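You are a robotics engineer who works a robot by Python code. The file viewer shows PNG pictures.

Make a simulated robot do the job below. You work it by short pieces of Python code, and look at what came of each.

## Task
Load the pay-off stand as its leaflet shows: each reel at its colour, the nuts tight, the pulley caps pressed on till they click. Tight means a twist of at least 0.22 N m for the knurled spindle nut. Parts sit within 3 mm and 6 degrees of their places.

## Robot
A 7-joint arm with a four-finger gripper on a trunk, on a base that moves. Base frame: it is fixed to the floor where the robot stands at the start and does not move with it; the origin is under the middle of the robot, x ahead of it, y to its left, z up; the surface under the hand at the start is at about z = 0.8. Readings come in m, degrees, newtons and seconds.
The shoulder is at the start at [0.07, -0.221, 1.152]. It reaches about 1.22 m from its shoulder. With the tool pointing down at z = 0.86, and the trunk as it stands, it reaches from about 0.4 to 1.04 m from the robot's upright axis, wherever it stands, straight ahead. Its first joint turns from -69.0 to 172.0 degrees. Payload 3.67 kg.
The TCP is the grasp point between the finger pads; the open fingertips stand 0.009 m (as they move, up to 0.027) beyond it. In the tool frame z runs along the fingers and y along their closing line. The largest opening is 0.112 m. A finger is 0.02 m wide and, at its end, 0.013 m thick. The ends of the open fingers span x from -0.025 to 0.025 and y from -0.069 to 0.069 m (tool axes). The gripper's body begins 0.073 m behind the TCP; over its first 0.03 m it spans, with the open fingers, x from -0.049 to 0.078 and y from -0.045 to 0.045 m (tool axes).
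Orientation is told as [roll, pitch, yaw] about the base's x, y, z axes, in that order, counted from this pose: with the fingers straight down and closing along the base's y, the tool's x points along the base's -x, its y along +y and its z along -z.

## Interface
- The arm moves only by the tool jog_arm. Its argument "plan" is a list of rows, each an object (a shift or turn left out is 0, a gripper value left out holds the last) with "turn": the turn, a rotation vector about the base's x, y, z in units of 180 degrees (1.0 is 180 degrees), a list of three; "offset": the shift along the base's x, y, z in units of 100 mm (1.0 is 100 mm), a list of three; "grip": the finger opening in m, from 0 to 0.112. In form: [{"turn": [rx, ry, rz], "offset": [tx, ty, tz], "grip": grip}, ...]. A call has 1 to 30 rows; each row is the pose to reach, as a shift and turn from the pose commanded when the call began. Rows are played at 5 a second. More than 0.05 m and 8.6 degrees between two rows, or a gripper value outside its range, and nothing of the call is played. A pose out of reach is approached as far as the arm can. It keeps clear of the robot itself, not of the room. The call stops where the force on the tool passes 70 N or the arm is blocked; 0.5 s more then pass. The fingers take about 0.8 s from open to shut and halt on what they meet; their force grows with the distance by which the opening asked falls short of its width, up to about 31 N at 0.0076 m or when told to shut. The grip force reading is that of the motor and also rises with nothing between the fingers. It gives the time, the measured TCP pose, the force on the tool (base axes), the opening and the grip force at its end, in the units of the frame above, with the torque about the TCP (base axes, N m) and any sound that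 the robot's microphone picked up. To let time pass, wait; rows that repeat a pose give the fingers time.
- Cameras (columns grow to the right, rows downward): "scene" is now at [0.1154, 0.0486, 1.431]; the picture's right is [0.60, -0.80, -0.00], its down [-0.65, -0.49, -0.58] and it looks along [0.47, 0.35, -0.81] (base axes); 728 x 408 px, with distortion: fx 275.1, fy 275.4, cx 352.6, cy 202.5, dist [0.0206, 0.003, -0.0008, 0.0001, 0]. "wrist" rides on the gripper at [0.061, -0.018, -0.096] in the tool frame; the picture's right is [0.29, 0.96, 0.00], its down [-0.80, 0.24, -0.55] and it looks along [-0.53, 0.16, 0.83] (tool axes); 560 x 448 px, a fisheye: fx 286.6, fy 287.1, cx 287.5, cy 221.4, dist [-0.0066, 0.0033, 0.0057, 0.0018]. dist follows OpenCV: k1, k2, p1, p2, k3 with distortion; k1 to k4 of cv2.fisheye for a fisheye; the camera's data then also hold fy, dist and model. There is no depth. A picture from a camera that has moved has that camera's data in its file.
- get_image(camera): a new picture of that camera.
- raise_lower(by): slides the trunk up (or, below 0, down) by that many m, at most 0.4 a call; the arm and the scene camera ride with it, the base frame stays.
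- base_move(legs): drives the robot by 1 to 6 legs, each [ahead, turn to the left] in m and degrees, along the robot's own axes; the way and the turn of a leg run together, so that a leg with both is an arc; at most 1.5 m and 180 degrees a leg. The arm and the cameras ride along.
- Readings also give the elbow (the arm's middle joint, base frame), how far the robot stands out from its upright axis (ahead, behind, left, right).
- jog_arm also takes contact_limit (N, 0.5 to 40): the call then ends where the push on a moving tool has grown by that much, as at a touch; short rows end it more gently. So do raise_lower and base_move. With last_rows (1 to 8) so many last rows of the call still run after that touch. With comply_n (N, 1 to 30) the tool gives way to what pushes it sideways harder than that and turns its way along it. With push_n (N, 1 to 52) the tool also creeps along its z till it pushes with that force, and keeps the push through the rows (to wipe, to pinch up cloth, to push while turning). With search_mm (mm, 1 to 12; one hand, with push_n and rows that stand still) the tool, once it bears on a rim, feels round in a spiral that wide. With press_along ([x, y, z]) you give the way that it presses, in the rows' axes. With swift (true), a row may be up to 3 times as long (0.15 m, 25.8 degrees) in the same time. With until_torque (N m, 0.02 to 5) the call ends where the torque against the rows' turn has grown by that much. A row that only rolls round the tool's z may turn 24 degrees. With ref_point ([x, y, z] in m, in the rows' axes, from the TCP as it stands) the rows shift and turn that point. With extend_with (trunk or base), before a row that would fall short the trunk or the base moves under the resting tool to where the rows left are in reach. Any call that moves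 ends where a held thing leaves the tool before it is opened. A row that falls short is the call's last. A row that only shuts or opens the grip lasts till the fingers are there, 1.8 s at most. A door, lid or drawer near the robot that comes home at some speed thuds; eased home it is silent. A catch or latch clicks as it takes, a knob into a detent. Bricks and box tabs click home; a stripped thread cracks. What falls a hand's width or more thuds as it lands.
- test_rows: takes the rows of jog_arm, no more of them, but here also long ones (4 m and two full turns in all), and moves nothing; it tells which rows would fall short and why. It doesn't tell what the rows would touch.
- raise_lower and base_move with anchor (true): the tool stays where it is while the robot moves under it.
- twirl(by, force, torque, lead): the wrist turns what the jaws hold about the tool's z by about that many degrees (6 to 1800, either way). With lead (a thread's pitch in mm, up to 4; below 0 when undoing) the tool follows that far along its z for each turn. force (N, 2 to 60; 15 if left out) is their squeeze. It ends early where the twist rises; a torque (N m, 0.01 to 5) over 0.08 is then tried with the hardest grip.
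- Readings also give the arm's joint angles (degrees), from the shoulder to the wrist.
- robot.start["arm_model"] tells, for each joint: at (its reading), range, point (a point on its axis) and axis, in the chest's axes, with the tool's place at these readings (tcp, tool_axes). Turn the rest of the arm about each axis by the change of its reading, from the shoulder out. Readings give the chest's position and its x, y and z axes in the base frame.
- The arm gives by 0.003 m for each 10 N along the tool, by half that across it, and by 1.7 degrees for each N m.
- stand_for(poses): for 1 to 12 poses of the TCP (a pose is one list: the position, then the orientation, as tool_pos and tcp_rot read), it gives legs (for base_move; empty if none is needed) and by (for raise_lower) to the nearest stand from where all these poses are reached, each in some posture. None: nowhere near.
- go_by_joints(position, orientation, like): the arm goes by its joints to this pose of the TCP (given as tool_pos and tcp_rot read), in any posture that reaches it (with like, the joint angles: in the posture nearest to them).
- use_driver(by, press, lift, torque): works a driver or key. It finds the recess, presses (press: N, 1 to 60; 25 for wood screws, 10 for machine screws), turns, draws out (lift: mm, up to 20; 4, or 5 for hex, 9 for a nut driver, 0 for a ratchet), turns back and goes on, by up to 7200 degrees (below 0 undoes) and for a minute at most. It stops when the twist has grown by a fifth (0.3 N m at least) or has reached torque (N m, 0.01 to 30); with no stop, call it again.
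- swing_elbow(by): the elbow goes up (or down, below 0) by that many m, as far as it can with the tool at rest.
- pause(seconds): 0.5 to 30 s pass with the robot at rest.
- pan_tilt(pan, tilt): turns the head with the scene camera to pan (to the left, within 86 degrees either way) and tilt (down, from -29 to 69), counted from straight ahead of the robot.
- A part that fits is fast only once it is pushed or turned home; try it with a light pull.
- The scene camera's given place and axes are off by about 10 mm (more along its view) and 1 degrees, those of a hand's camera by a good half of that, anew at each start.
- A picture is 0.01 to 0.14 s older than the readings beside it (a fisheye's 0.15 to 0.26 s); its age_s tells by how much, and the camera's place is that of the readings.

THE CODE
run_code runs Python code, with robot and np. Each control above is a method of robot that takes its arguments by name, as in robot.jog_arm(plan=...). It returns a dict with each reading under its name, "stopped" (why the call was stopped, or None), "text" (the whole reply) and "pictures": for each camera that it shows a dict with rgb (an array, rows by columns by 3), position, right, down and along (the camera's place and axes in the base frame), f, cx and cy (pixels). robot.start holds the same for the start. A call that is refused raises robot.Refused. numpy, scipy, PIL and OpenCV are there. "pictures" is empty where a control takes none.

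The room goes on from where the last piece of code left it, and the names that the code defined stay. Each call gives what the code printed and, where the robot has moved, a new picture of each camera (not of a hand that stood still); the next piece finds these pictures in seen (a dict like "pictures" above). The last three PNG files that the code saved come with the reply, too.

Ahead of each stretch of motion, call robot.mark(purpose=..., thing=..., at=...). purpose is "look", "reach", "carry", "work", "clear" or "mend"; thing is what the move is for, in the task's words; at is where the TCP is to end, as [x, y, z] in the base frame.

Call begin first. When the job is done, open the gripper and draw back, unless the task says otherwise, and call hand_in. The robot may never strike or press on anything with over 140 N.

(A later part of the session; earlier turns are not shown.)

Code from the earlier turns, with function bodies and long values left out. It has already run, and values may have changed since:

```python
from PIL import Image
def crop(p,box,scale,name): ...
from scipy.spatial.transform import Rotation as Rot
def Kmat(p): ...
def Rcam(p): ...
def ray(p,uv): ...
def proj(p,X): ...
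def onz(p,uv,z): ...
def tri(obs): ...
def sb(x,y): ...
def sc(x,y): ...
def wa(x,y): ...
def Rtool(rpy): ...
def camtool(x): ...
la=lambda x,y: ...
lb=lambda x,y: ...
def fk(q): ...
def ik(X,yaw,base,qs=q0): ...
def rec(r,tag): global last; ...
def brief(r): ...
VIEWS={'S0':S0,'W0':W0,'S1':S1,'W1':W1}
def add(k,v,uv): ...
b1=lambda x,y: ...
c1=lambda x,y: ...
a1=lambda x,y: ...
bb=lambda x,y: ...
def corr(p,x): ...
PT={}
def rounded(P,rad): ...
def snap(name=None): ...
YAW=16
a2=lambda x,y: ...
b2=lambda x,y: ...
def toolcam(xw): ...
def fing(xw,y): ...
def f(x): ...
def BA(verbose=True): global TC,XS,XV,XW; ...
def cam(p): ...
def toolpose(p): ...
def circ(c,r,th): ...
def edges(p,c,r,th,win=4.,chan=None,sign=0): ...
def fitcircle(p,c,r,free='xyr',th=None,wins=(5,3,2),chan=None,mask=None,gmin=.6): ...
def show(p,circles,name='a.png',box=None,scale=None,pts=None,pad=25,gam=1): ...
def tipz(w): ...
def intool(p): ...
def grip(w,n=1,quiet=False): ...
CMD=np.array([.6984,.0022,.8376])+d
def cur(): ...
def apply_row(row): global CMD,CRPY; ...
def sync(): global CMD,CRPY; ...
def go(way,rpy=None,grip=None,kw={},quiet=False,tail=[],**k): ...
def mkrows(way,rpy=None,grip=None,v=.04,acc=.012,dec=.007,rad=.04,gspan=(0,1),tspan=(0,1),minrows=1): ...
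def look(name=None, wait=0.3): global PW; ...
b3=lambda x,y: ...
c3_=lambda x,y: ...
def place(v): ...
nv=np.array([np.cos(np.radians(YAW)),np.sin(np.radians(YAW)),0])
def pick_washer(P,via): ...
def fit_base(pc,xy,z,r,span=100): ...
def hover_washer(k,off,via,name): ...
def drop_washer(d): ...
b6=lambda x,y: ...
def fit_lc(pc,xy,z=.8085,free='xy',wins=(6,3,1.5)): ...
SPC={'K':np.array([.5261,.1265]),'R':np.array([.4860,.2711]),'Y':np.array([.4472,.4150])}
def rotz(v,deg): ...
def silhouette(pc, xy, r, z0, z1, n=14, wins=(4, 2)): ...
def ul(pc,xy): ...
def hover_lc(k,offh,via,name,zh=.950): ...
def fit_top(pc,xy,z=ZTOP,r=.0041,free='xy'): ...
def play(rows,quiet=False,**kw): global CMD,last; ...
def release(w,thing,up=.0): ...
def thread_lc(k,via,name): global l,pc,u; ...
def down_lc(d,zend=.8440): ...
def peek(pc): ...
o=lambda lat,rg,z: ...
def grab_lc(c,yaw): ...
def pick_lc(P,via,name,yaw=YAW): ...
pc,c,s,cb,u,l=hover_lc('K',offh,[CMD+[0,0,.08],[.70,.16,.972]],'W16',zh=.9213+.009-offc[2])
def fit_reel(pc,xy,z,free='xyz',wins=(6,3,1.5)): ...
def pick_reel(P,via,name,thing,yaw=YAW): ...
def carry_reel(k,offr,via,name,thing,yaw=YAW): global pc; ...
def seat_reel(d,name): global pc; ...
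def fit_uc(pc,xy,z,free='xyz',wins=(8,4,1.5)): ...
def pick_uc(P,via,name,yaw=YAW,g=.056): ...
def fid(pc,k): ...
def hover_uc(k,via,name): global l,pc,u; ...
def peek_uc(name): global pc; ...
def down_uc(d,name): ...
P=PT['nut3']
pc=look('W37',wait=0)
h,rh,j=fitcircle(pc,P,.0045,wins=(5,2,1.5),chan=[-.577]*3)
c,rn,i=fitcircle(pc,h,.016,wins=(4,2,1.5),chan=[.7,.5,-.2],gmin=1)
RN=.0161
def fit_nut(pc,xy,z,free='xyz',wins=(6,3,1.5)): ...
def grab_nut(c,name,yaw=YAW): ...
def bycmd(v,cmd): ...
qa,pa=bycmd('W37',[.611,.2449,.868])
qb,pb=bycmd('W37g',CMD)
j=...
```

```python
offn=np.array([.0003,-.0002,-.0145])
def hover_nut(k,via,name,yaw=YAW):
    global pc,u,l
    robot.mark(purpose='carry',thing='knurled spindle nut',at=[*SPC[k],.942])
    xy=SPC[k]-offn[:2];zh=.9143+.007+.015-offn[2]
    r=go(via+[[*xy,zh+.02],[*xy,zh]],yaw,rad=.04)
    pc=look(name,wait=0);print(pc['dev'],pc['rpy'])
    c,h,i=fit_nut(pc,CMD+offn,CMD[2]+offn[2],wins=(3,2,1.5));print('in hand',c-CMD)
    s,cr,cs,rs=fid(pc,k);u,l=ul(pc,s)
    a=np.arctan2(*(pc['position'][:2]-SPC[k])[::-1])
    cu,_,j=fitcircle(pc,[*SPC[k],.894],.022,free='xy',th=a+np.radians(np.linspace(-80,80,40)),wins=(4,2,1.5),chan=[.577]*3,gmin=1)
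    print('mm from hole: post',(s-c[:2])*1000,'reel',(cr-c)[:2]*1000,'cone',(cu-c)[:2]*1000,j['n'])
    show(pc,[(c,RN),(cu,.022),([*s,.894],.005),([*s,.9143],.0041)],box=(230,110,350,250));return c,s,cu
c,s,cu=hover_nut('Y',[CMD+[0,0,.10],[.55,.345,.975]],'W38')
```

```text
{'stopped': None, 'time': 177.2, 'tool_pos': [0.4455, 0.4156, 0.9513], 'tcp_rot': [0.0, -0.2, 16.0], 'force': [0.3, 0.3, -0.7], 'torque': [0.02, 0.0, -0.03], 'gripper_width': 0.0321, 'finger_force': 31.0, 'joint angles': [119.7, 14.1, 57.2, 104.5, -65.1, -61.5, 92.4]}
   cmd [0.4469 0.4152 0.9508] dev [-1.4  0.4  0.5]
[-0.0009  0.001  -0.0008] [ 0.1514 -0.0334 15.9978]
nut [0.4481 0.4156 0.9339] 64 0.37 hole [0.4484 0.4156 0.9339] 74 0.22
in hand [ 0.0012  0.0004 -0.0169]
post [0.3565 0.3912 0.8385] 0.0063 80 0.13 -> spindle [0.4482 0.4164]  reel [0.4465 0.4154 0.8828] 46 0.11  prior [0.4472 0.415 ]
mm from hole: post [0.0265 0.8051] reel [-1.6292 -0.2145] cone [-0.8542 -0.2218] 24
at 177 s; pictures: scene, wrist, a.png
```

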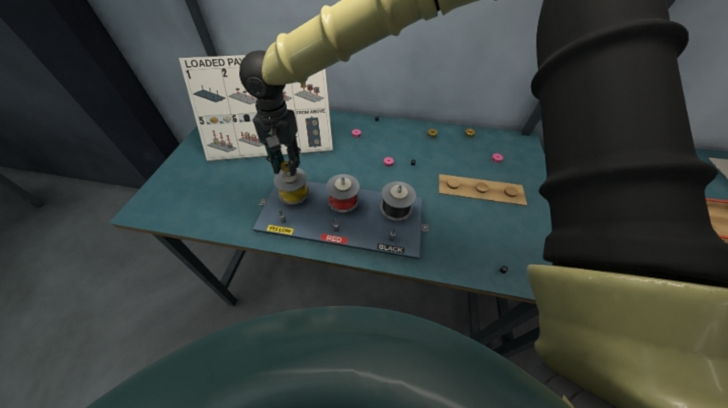

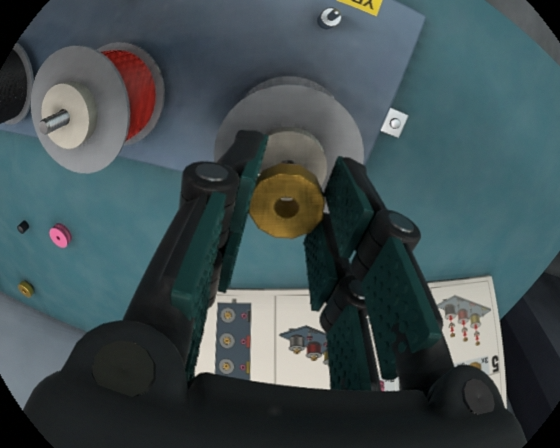

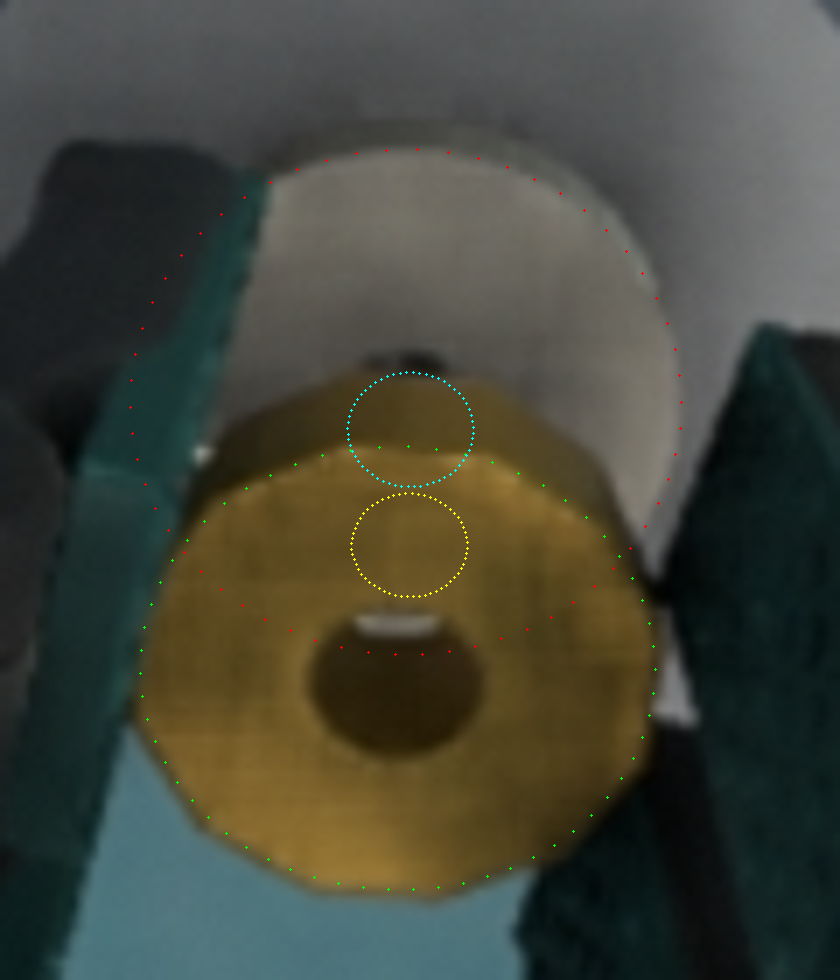

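```python
offn=np.array([.0007,.0001,-.0153])
xy=CMD[:2]+[.0002,.0005]
r=go([[*xy,CMD[2]-.003],[*xy,.926]],v=.003,acc=.003,dec=.004,rad=.002,kw=dict(contact_limit=4))
print(r['text'])
pc=look('W39',wait=0)
c,h,i=fit_nut(pc,CMD+offn,CMD[2]+offn[2],wins=(3,2,1.5));print('in hand',c-CMD)
show(pc,[(c,RN),([*c[:2],.9143],.0041)],box=(230,120,350,260),gam=.7)
```

```text
{'stopped': "stopped in row 3: the force on the tool changed by as much as was asked; the commanded pose now lies on the row's line, as far along as the tool got", 'time': 178.3, 'tool_pos': [0.4456, 0.4147, 0.9471], 'tcp_rot': [0.0, -0.2, 16.0], 'force': [0.3, 0.0, -0.7], 'torque': [-0.01, 0.02, -0.02], 'gripper_width': 0.0321, 'finger_force': 30.1, 'joint angles': [119.6, 13.9, 56.9, 104.5, -65.1, -61.0, 92.4]}
   cmd [0.4471 0.4157 0.9471] dev [-1.5 -1.   0. ]
time: 178.3
tool_pos: [0.4456, 0.4147, 0.9471]
tcp_rot: [0.0, -0.2, 16.0]
force: [0.3, 0.0, -0.7]
torque: [-0.01, 0.02, -0.02]
gripper_width: 0.0321
finger_force: 30.1
joint angles: [119.6, 13.9, 56.9, 104.5, -65.1, -61.0, 92.4]
elbow: [0.5466, -0.002, 1.3875]
joints allow a turn about the tool's z of: [120.0, -270.0]
trunk travel left (down, up): [-0.6, 0.24]
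robot x, y, heading: [-0.0646, -0.0189, 32.8]
stands out: [0.72, 0.28, 0.3, 0.4]
chest position: [-0.0649, -0.0197, 1.1513]
chest axes: [[0.841, 0.541, -0.0003], [-0.541, 0.841, 0.0002], [0.0003, 0.0, 1.0]]
head pan, tilt: [-5.9, 52.1]
stopped in row 3: the force on the tool changed by as much as was asked; the commanded pose now lies on the row's line, as far along as the tool got
nut [0.4482 0.416  0.9305] 63 0.4 hole [0.4484 0.416  0.9305] 83 0.2
in hand [ 0.0011  0.0003 -0.0166]
at 178 s; pictures: scene, wrist, a.png
```

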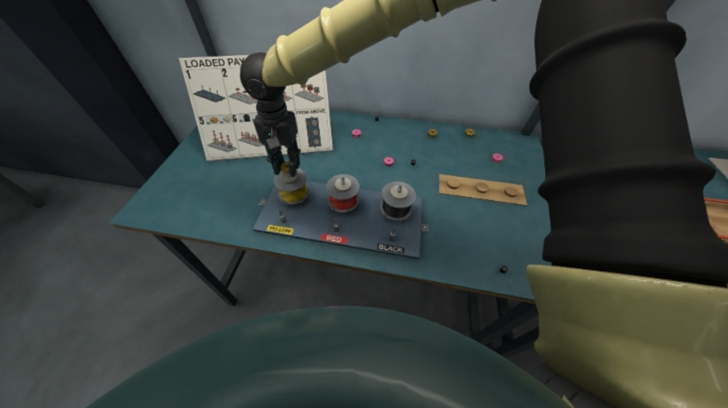

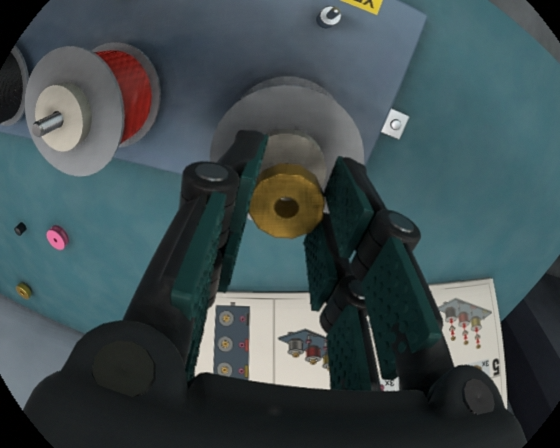

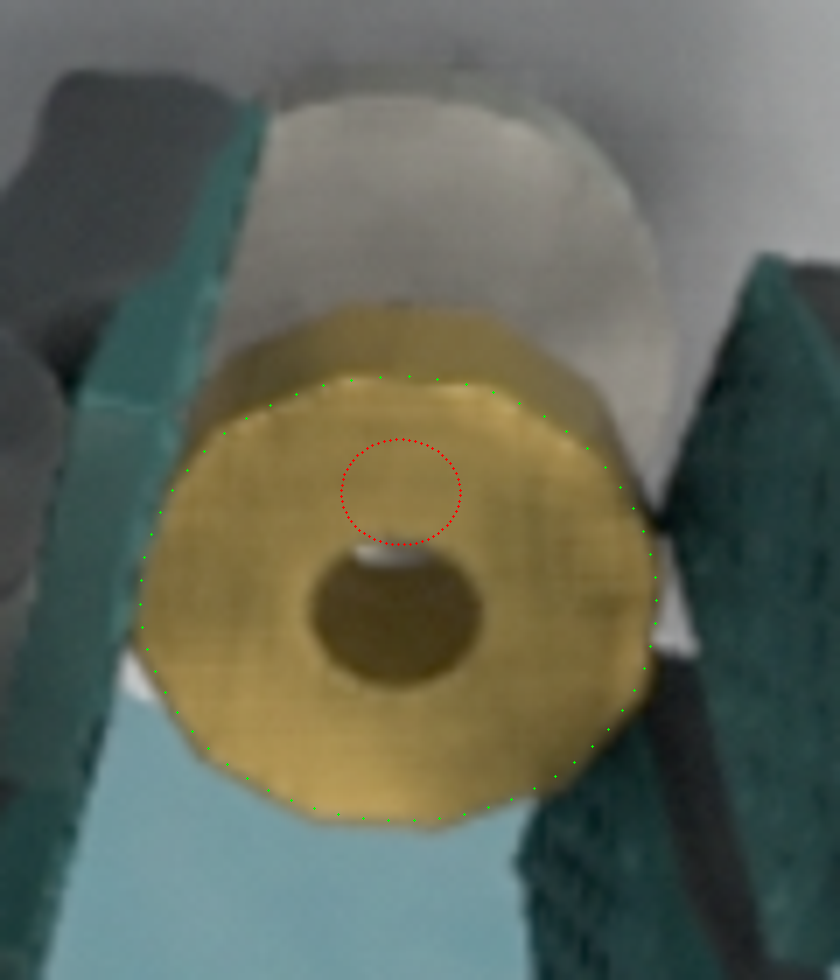

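```python
s,cr,cs,rs=fid(pc,'Y')
a=np.arctan2(*(pc['position'][:2]-SPC['Y'])[::-1])
cu,_,j=fitcircle(pc,[*SPC['Y'],cr[2]+.010],.022,free='xy',th=a+np.radians(np.linspace(-60,80,40)),wins=(3,2,1.5),chan=[.577]*3,gmin=1)
n0=(CMD+offn)[:2]
for nm,v in(('post',s),('cone',cu[:2]),('reel',cr[:2])): print(nm,'range/lat',(v-n0)@u*1000,(v-n0)@l*1000)
print('nut fit',(c[:2]-n0)@u*1000,(c[:2]-n0)@l*1000)
ims=[]
for v in ('W37g','W38','W39'):
    a_=(255*(np.asarray(VIEWS[v]['rgb'])/255.)**.6).astype(np.uint8)
    ims.append(np.array(Image.fromarray(a_).crop((270,190,305,225)).resize((525,525),Image.BICUBIC)))
Image.fromarray(np.hstack(ims)).save('a.png')
```

```text
post [0.3568 0.3904 0.8385] 0.0064 80 0.12 -> spindle [0.4485 0.4156]  reel [0.4471 0.4147 0.8844] 46 0.09  prior [0.4472 0.415 ]
post range/lat 0.4879404835613722 -0.5043011858922164
cone range/lat -0.2627382911912522 -0.6442095273815774
reel range/lat -1.1759776660745462 -0.5849023675100739
nut fit 0.4597897394669294 -0.022948258575573293
at 178 s; pictures: a.png
```

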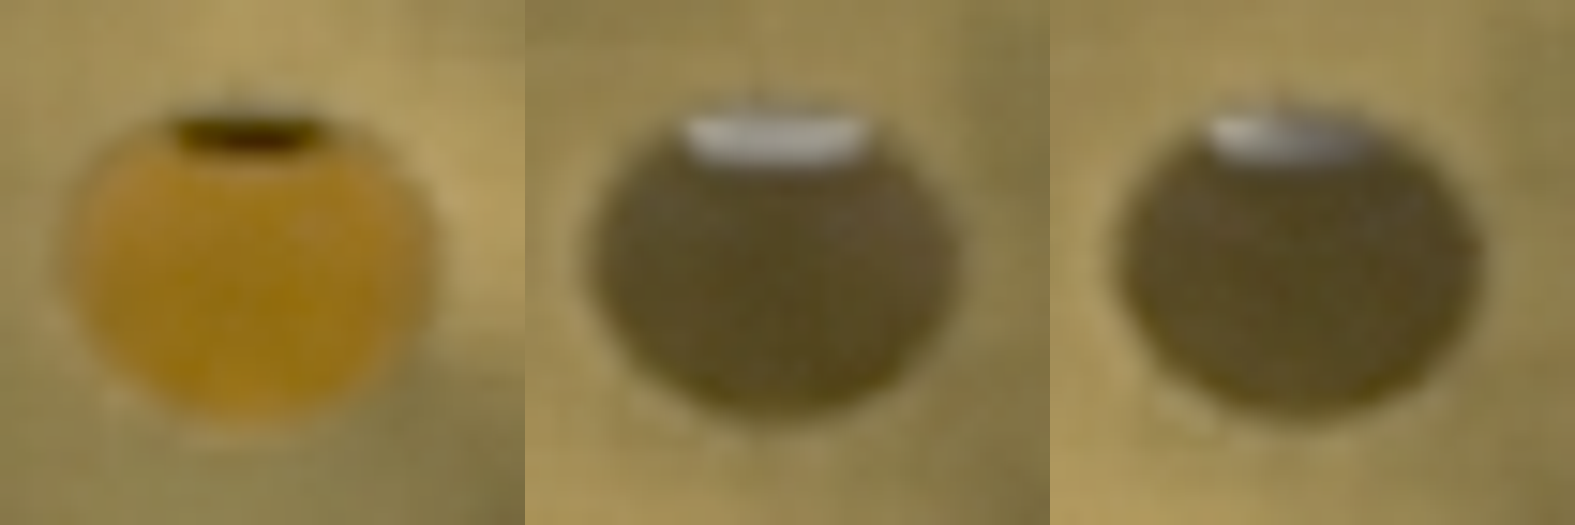

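```python
robot.mark(purpose='work',thing='knurled spindle nut',at=[CMD[0],CMD[1],.925])
o=(l*(-.0004)*10).tolist()+[0]
c_before=CMD.copy()+np.array(o)/10
rows=[{'offset':o},{'offset':o}]+[{'offset':o,'turn':[0,0,-a/180]} for a in (10,30,50,70,90,105)]
r=play(rows,push_n=4,until_torque=.15)
print(r['text'])
```

```text
{'stopped': None, 'time': 180.7, 'tool_pos': [0.447, 0.4155, 0.9365], 'tcp_rot': [0.1, -0.1, -89.3], 'force': [-2.4, 3.5, -1.5], 'torque': [0.11, 0.03, -0.02], 'gripper_width': 0.0321, 'finger_force': 30.3, 'joint angles': [136.8, -4.7, 32.7, 104.4, -30.2, -39.8, 173.9]}
   cmd [0.447  0.4155 0.9365] dev [0. 0. 0.]
time: 180.7
tool_pos: [0.447, 0.4155, 0.9365]
tcp_rot: [0.1, -0.1, -89.3]
force: [-2.4, 3.5, -1.5]
torque: [0.11, 0.03, -0.02]
gripper_width: 0.0321
finger_force: 30.3
joint angles: [136.8, -4.7, 32.7, 104.4, -30.2, -39.8, 173.9]
elbow: [0.3982, 0.0856, 1.5098]
joints allow a turn about the tool's z of: [10.0, -360.0]
trunk travel left (down, up): [-0.6, 0.24]
robot x, y, heading: [-0.0646, -0.0189, 32.7]
stands out: [0.735, 0.28, 0.3, 0.3]
chest position: [-0.0652, -0.0191, 1.1513]
chest axes: [[0.8412, 0.5408, -0.0003], [-0.5408, 0.8412, -0.0005], [0.0, 0.0005, 1.0]]
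head pan, tilt: [-5.8, 52.1]
at 181 s; pictures: scene, wrist
```

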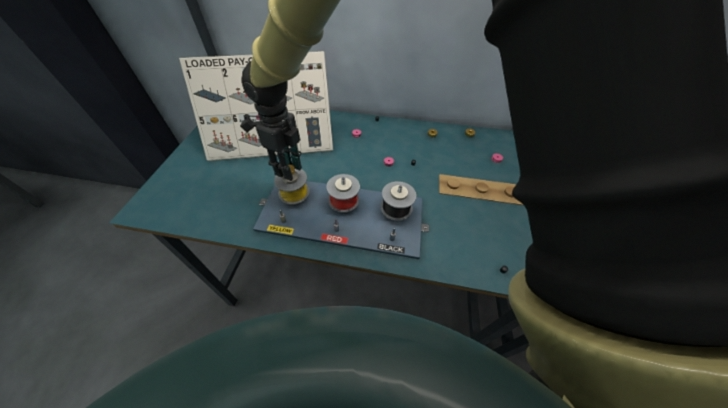

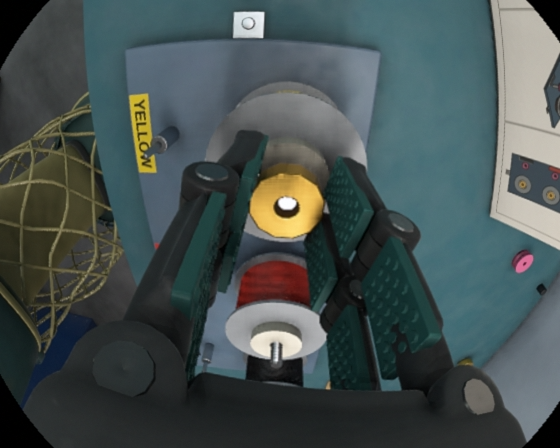

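```python
CRPY=np.array([.05,-.1,-89.2])
o=[-.003,.004]
r=play([{'offset':o+[-.01]},{'offset':o+[-.035]},{'offset':o+[-.06]},{'offset':o+[-.085]}],contact_limit=5)
pc=look('W40',wait=0)
c,h,i=fit_nut(pc,CMD+rotz(offn,-105),CMD[2]+offn[2],wins=(3,2,1.5));print('in hand',c-CMD)
show(pc,[(c,RN),([*c[:2],.9143],.0041)],box=(230,120,350,260),gam=.8)
```

```text
{'stopped': "stopped in row 4: the force on the tool changed by as much as was asked; the commanded pose now lies on the row's line, as far along as the tool got", 'time': 181.9, 'tool_pos': [0.4472, 0.416, 0.9338], 'tcp_rot': [0.0, 0.0, -89.2], 'force': [2.8, -0.2, -1.4], 'torque': [0.07, -0.05, 0.01], 'gripper_width': 0.0318, 'finger_force': 30.4, 'joint angles': [138.0, -7.2, 30.2, 104.4, -24.6, -37.9, 169.3]}
   cmd [0.4467 0.4159 0.9338] dev [0.5 0.1 0. ]
nut [0.4467 0.4145 0.9162] 74 0.24 hole [0.4465 0.4144 0.9162] 43 0.66
in hand [ 0.     -0.0014 -0.0176]
at 182 s; pictures: scene, wrist, a.png
```

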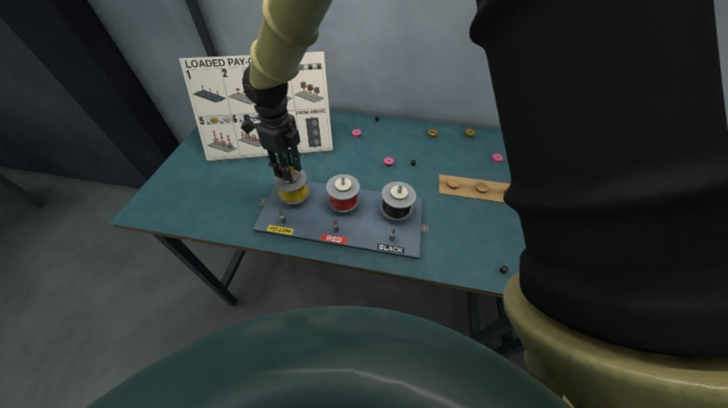

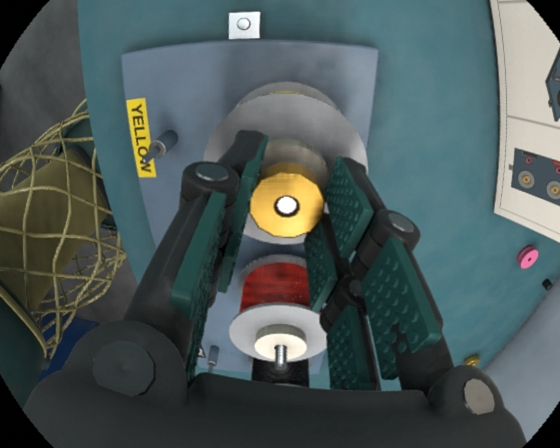

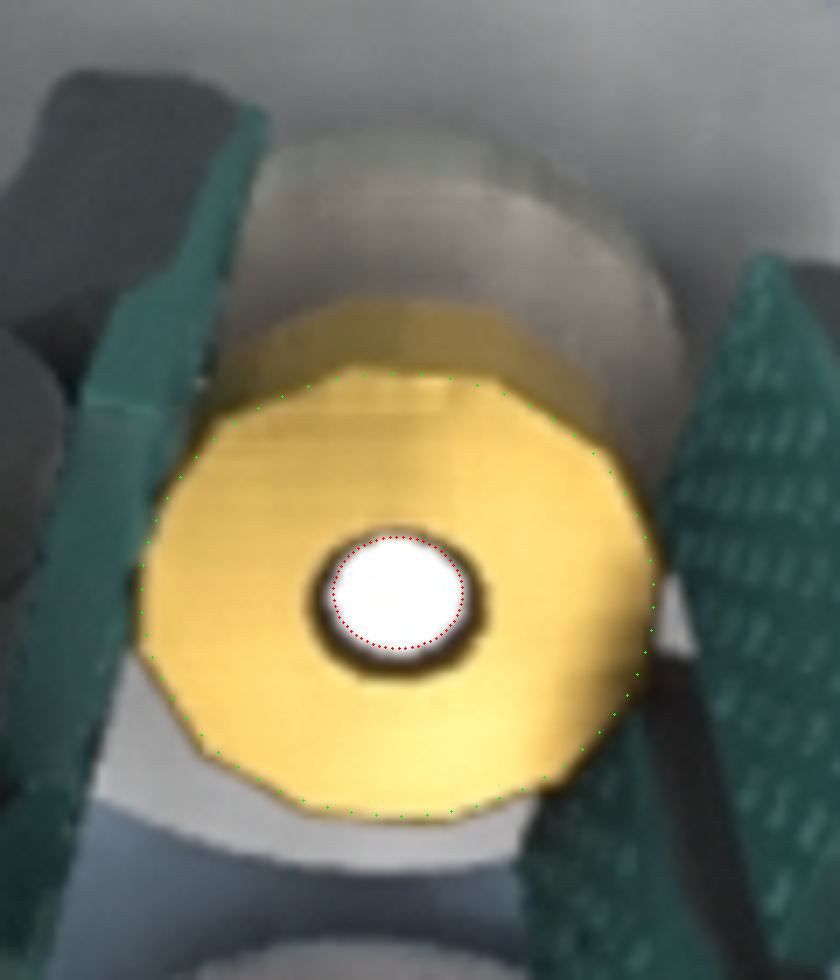

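```python
o=[.002,-.008,0]
rows=[{'grip':.040},{'offset':o,'grip':.040}]+[{'offset':o,'turn':[0,0,a/180]} for a in (12,34,57,80,103,126,149,172,190,200)]
r=play(rows)
r=robot.twirl(by=1800,force=15,torque=.32,lead=1.5);last=r;print(r['text']);sync()
```

```text
{'stopped': None, 'time': 185.1, 'tool_pos': [0.4466, 0.4146, 0.9339], 'tcp_rot': [-0.1, -0.2, 111.1], 'force': [0.8, 0.6, 0.4], 'torque': [0.0, -0.01, -0.03], 'gripper_width': 0.0395, 'finger_force': 0.0, 'joint angles': [118.0, 14.3, 57.2, 104.8, -67.1, -60.9, -1.9]}
   cmd [0.4469 0.4151 0.9338] dev [-0.3 -0.5  0.1]
time: 246.8
tool_pos: [0.447, 0.4138, 0.9287]
tcp_rot: [0.1, 1.0, -79.9]
force: [-0.3, 0.4, 0.5]
mean force: [-0.47, -0.11, -0.43]
torque: [0.02, 0.01, -0.01]
gripper_width: 0.0473
finger_force: 0.1
joint angles: [141.9, -15.0, 23.3, 104.9, -5.0, -33.9, 144.1]
elbow: [0.3148, 0.1382, 1.5216]
trunk travel left (down, up): [-0.601, 0.239]
robot x, y, heading: [-0.0646, -0.0189, 32.8]
stands out: [0.734, 0.28, 0.3, 0.304]
chest position: [-0.0656, -0.0196, 1.1519]
chest axes: [[0.841, 0.541, -0.0002], [-0.541, 0.841, 0.0001], [0.0002, 0.0, 1.0]]
head pan, tilt: [-5.9, 52.1]
fingers rolled: 910.0
strokes: 6
at 247 s; pictures: scene, wrist
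```

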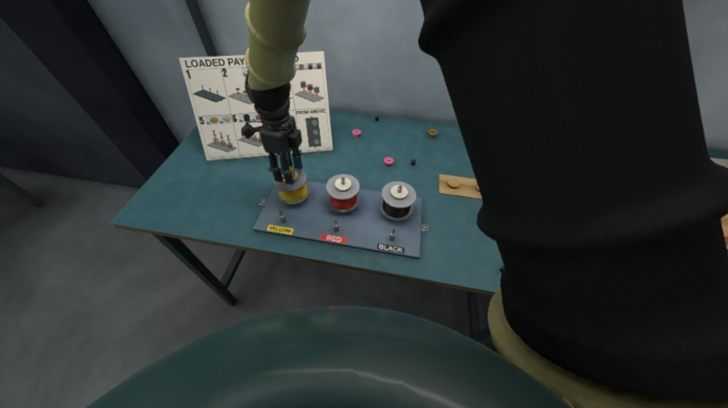

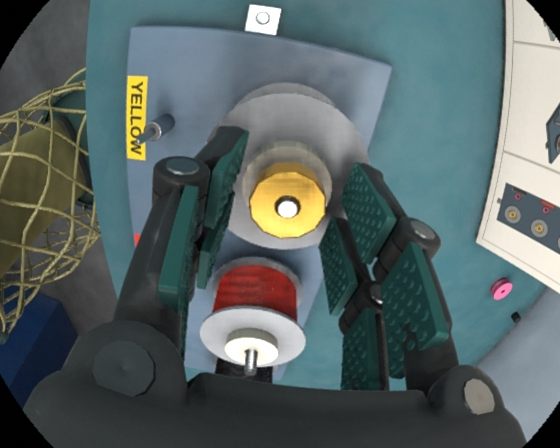

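```python
print(r['stopped'],r.keys())
pc=look('W41',wait=0);print(pc['dev'],pc['rpy'])
def nut_state(pc,k,name='a.png'):
    t,rt,j=fitcircle(pc,[*SPC[k],.9138],.0041,free='xy',wins=(5,2,1.5),chan=[.2,.4,.9],gmin=.8)
    # nut top: the height at which its outline is centred on the spindle
    c,rn,i=fitcircle(pc,[*t[:2],.911],RN,free='xyr',wins=(4,2,1.5),chan=[.7,.5,-.2],gmin=.7)
    u,l=ul(pc,t);o=pc['position'];f=((t-o)[:2]@u)/((c-o)[:2]@u);zn=o[2]+(c[2]-o[2])*f
    a=np.arctan2(*(o[:2]-t[:2])[::-1])
    cu,_,m=fitcircle(pc,[*t[:2],.894],.022,free='z',th=a+np.radians(np.linspace(-45,45,30)),wins=(4,2,1.5),chan=[.577]*3,gmin=.5)
    print('tip',t,j['n'],'nut top',round(zn,4),'r',round(rn*f,4),i['n'],'cone top',cu[2].round(4),m['n'],'tip-TCP',(t-CMD)[:2]*1000)
    show(pc,[(t,rt),([*t[:2],zn],rn*f),(cu,.022)],box=(230,125,350,255),name=name,gam=.9);return t,zn
t,zn=nut_state(pc,'Y')
```

```text
None dict_keys(['stopped', 'text', 'time', 'tool_pos', 'tcp_rot', 'force', 'mean force', 'torque', 'gripper_width', 'finger_force', 'joint angles', 'elbow', 'trunk travel left (down, up)', 'robot x, y, heading', 'stands out', 'chest position', 'chest axes', 'head pan, tilt', 'fingers rolled', 'strokes', 'pictures'])
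[ 0.0007  0.0001 -0.001 ] [  0.0485   1.0777 -79.8477]
tip [0.4474 0.4132 0.9138] 90 nut top 0.9117 r 0.0162 80 cone top 0.8944 30 tip-TCP [ 0.4076 -0.5575]
at 247 s; pictures: a.png
```

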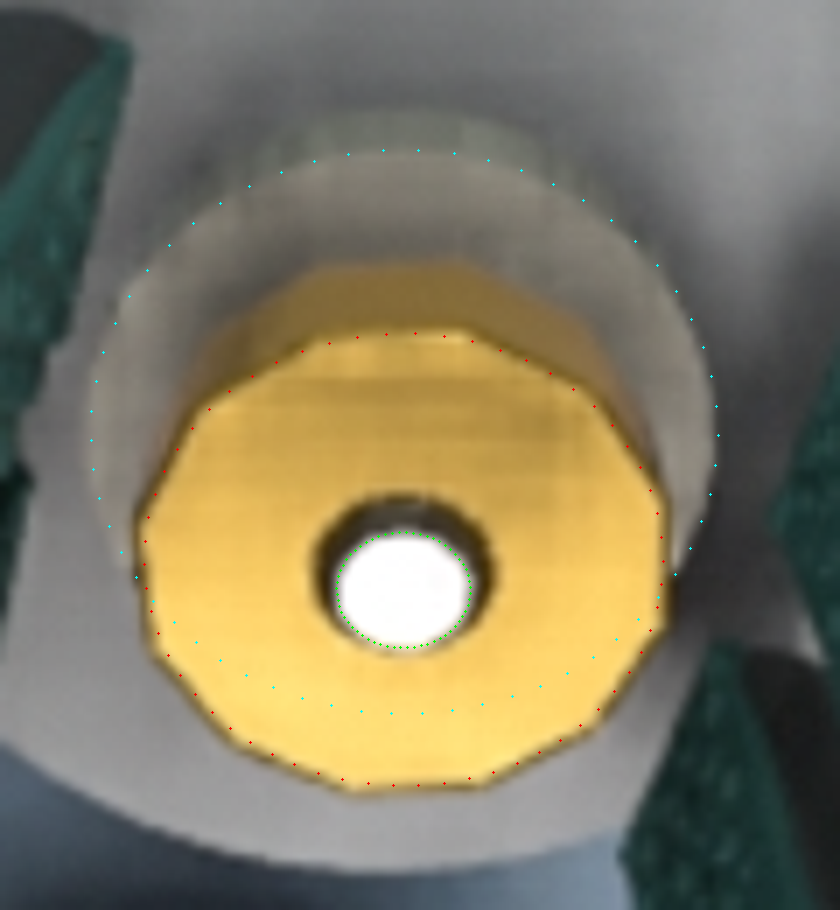

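```python
def rewind(deg,shift=(0,0,0),g=.041,upright=True):
    o=(np.array(shift)*10).tolist()
    Rc=Rot.from_matrix(Rtool([0,0,CRPY[2]])@Rtool(CRPY).T) if upright else Rot.identity()
    n=int(np.ceil((deg-6-10)/23.))
    angs=[6]+list(np.linspace(6,deg-10,n+1)[1:])+[deg]
    rows=[{'offset':o,'turn':((Rot.from_euler('z',a,degrees=True)*Rc).as_rotvec()/np.pi).tolist(),'grip':g} for a in angs]
    if last['gripper_width']<.036: rows=[{'grip':g}]+rows
    return play(rows)
def stroke(deg,g=.028,tq=.12,step=20,lead=.0015):
    r=play([{'grip':g}],quiet=True)
    n=int(np.ceil((deg-8)/step));angs=[8]+list(np.linspace(8,deg,n+1)[1:])
    rows=[{'offset':[0,0,-lead*a/360*10],'turn':[0,0,-a/180]} for a in angs]
    c0=CMD.copy();y0=CRPY[2]
    r=play(rows,until_torque=tq)
    if r['stopped']: CMD[:2]=c0[:2];print(r['text'])
    return r
r=rewind(270,[.0004,-.0005,0]);print(r['text'])
r=stroke(270)
```

```text
{'stopped': None, 'time': 250.0, 'tool_pos': [0.4481, 0.4143, 0.9286], 'tcp_rot': [-0.1, -0.2, -169.7], 'force': [-0.4, 0.2, 0.8], 'torque': [-0.02, 0.02, 0.0], 'gripper_width': 0.0415, 'finger_force': 0.1, 'joint angles': [113.9, 16.3, 61.4, 104.4, -70.9, -64.8, -79.7]}
   cmd [0.4474 0.4133 0.9287] dev [ 0.7  1.  -0.1]
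time: 250.0
tool_pos: [0.4481, 0.4143, 0.9286]
tcp_rot: [-0.1, -0.2, -169.7]
force: [-0.4, 0.2, 0.8]
torque: [-0.02, 0.02, 0.0]
gripper_width: 0.0415
finger_force: 0.1
joint angles: [113.9, 16.3, 61.4, 104.4, -70.9, -64.8, -79.7]
elbow: [0.5731, -0.0115, 1.3411]
joints allow a turn about the tool's z of: [270.0, -90.0]
trunk travel left (down, up): [-0.601, 0.239]
robot x, y, heading: [-0.0646, -0.0189, 32.8]
stands out: [0.754, 0.28, 0.3, 0.421]
chest position: [-0.0653, -0.0197, 1.1522]
chest axes: [[0.841, 0.541, -0.0003], [-0.541, 0.841, 0.0003], [0.0004, -0.0001, 1.0]]
head pan, tilt: [-5.9, 52.1]
{'stopped': None, 'time': 254.2, 'tool_pos': [0.4469, 0.4149, 0.9262], 'tcp_rot': [-0.3, 0.2, -80.2], 'force': [-3.6, 3.2, 0.9], 'torque': [0.12, 0.08, 0.04], 'gripper_width': 0.0316, 'finger_force': 10.9, 'joint angles': [141.2, -14.7, 23.6, 104.4, -6.3, -34.8, 145.5]}
   cmd [0.4474 0.4133 0.9276] dev [-0.5    1.6   -1.375]
at 254 s; pictures: scene, wrist
```

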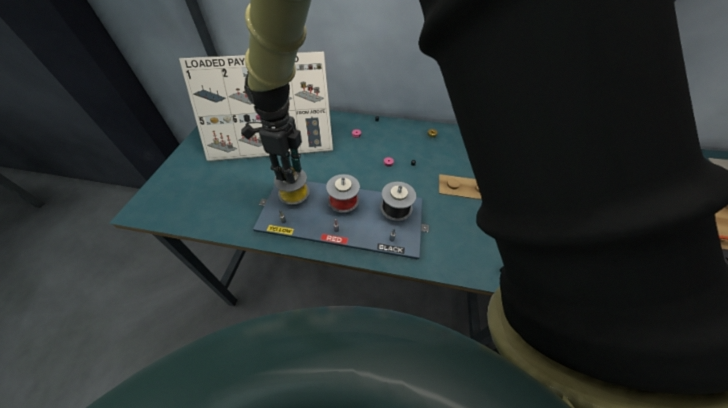

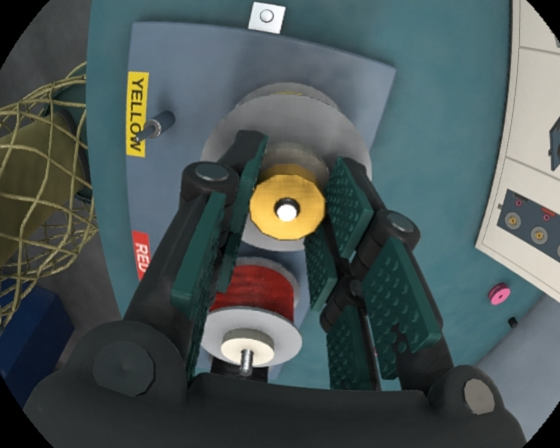

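```python
pc=look('W42',wait=0);print(pc['dev'],pc['rpy'])
t,zn=nut_state(pc,'Y')
```

```text
[ 0.0005  0.0003 -0.0029] [ -0.2794   0.2241 -79.981 ]
tip [0.448  0.4114 0.9138] 90 nut top 0.9107 r 0.0165 84 cone top 0.8937 17 tip-TCP [ 0.5726 -1.8788]
at 254 s; pictures: a.png
```

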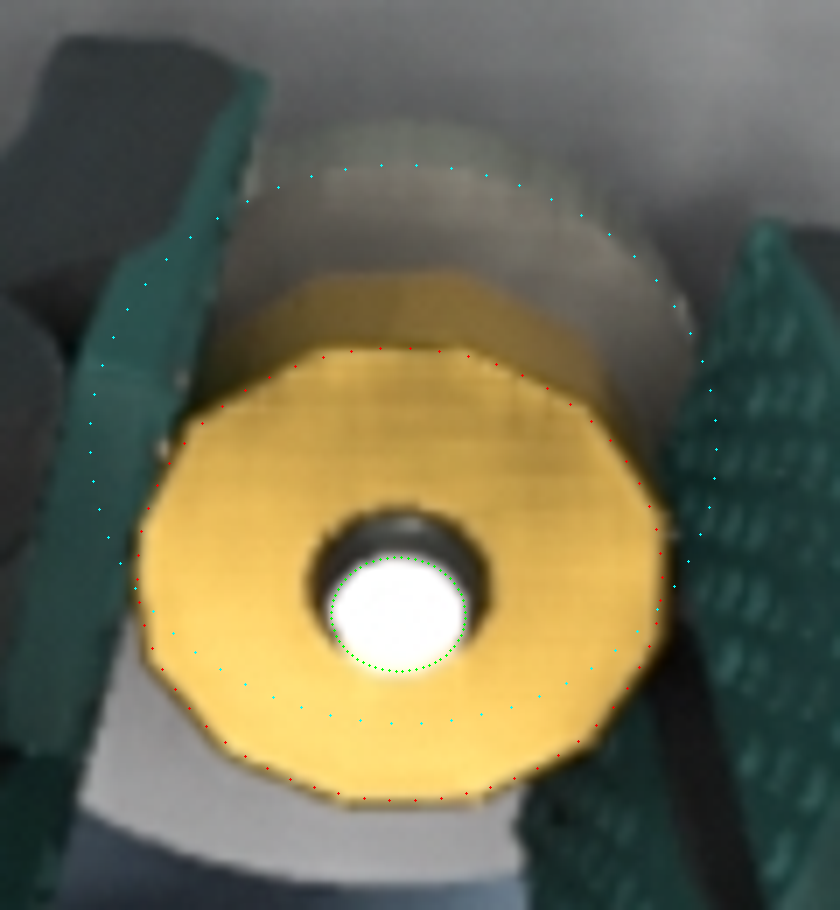

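```python
CRPY[:2]=0
r=rewind(270,[-.0001,.0005,.0005])
r=stroke(270,tq=.10,step=15)
pc=look('W43',wait=0);print(pc['dev'],pc['rpy'])
t,zn=nut_state(pc,'Y')
```

```text
{'stopped': None, 'time': 258.6, 'tool_pos': [0.4471, 0.4153, 0.9275], 'tcp_rot': [0.1, -0.1, -169.8], 'force': [-0.7, -0.5, 0.3], 'torque': [-0.02, 0.03, 0.0], 'gripper_width': 0.0409, 'finger_force': 0.2, 'joint angles': [113.5, 16.1, 61.5, 104.2, -71.3, -65.1, -79.4]}
   cmd [0.4473 0.4138 0.9281] dev [-0.2    1.5   -0.575]
{'stopped': None, 'time': 263.6, 'tool_pos': [0.447, 0.4148, 0.9273], 'tcp_rot': [-0.1, 0.1, -80.1], 'force': [-1.4, 1.8, 0.4], 'torque': [0.01, 0.16, 0.01], 'gripper_width': 0.0316, 'finger_force': 12.0, 'joint angles': [140.9, -14.3, 24.0, 104.4, -7.9, -34.8, 146.7]}
   cmd [0.4473 0.4138 0.9269] dev [-0.3   1.    0.35]
[-0.0008 -0.0002 -0.0014] [ -0.1105   0.0309 -79.922 ]
tip [0.4476 0.4126 0.9138] 90 nut top 0.9094 r 0.0163 82 cone top 0.8938 19 tip-TCP [ 0.2828 -1.1685]
at 264 s; pictures: scene, wrist, a.png
```

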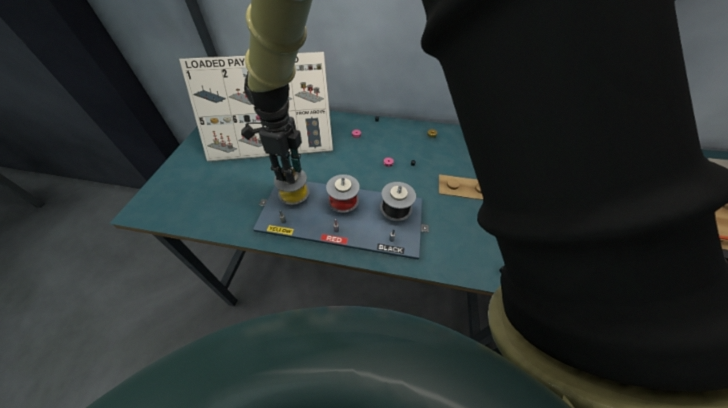

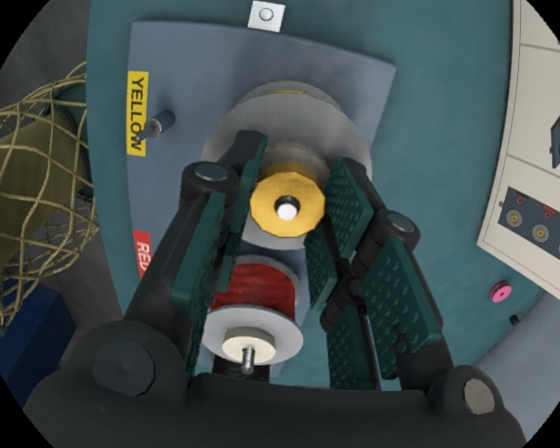

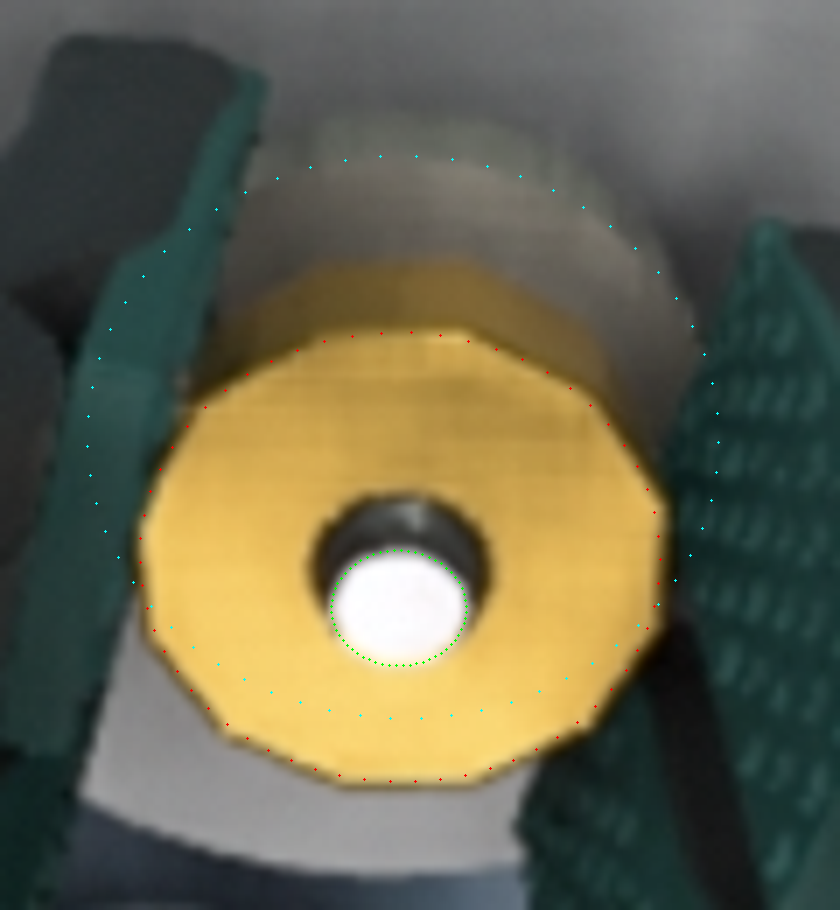

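```python
r=rewind(270,[0,.0002,0])
r=stroke(270,tq=.10,step=15)
pc=look('W44',wait=0);print(pc['dev'],pc['rpy'])
t,zn=nut_state(pc,'Y')
```

```text
{'stopped': None, 'time': 267.4, 'tool_pos': [0.4467, 0.415, 0.9273], 'tcp_rot': [0.0, -0.2, -169.8], 'force': [0.0, 0.2, 0.4], 'torque': [0.01, -0.05, -0.02], 'gripper_width': 0.0406, 'finger_force': 0.1, 'joint angles': [113.1, 16.3, 61.9, 104.3, -71.6, -65.2, -79.1]}
   cmd [0.4473 0.414  0.9269] dev [-0.6   1.    0.35]
{'stopped': 'stopped in row 3: the torque grew by the amount asked; the commanded pose is now the measured one', 'time': 269.0, 'tool_pos': [0.4471, 0.4149, 0.9272], 'tcp_rot': [0.1, -0.5, -175.2], 'force': [-0.7, -0.2, 0.8], 'torque': [-0.04, 0.04, -0.06], 'gripper_width': 0.0316, 'finger_force': 12.6, 'joint angles': [113.9, 16.0, 61.1, 104.2, -70.6, -64.5, -74.2]}
   cmd [0.4471 0.4149 0.9272] dev [0. 0. 0.]
time: 269.0
tool_pos: [0.4471, 0.4149, 0.9272]
tcp_rot: [0.1, -0.5, -175.2]
force: [-0.7, -0.2, 0.8]
torque: [-0.04, 0.04, -0.06]
gripper_width: 0.0316
finger_force: 12.6
joint angles: [113.9, 16.0, 61.1, 104.2, -70.6, -64.5, -74.2]
elbow: [0.5718, -0.0072, 1.3445]
joints allow a turn about the tool's z of: [270.0, -100.0]
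trunk travel left (down, up): [-0.603, 0.237]
robot x, y, heading: [-0.0646, -0.0189, 32.8]
stands out: [0.752, 0.28, 0.3, 0.418]
chest position: [-0.0647, -0.019, 1.1547]
chest axes: [[0.8409, 0.5412, -0.0001], [-0.5412, 0.8409, 0.0003], [0.0002, -0.0002, 1.0]]
head pan, tilt: [-5.9, 52.1]
stopped in row 3: the torque grew by the amount asked; the commanded pose is now the measured one
[-0.0023  0.0007 -0.002 ] [   0.0715   -0.4479 -175.24  ]
tip [0.4459 0.4135 0.9138] 73 nut top 0.9092 r 0.0165 71 cone top 0.8924 14 tip-TCP [-1.3709 -0.4961]
at 269 s; pictures: scene, wrist, a.png
```

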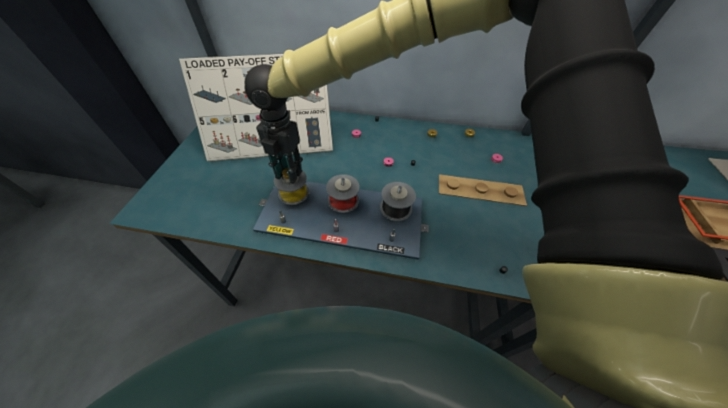

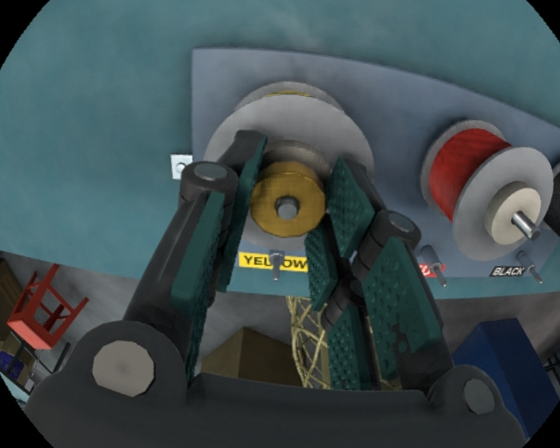

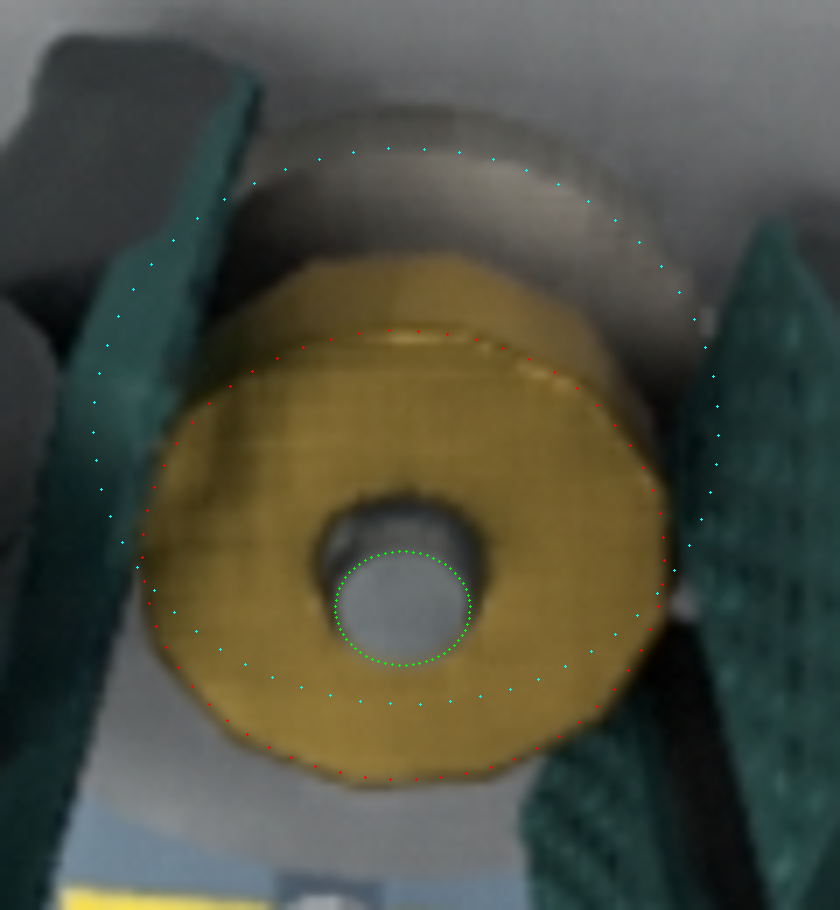

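```python
r=robot.twirl(by=120,force=25,torque=.32,lead=1.5);last=r;print(r['text']);sync()
pc=look('W45',wait=0);print(pc['dev'],pc['rpy'])
t,zn=nut_state(pc,'Y')
```

```text
time: 279.2
tool_pos: [0.4474, 0.4148, 0.9268]
tcp_rot: [0.0, -0.6, 179.7]
force: [0.1, -0.6, -0.4]
mean force: [0.1, 0.11, -0.18]
torque: [0.02, -0.01, 0.02]
gripper_width: 0.0476
finger_force: 0.3
joint angles: [115.0, 15.4, 59.6, 104.2, -69.2, -63.0, -69.9]
elbow: [0.5661, -0.0043, 1.3528]
trunk travel left (down, up): [-0.602, 0.238]
robot x, y, heading: [-0.0646, -0.0189, 32.8]
stands out: [0.751, 0.28, 0.3, 0.413]
chest position: [-0.0647, -0.019, 1.1548]
chest axes: [[0.841, 0.541, -0.0002], [-0.541, 0.841, 0.0002], [0.0003, -0.0001, 1.0]]
head pan, tilt: [-5.9, 52.1]
fingers rolled: 1.0
strokes: 2
stopped: the twist at the wrist rose to the torque asked for
[-0.0026 -0.0005 -0.0013] [ -0.0018  -0.6062 179.7333]
tip [0.4455 0.4146 0.9138] 80 nut top 0.9088 r 0.0165 78 cone top 0.8925 20 tip-TCP [-1.924  -0.1898]
at 279 s; pictures: scene, wrist, a.png
```

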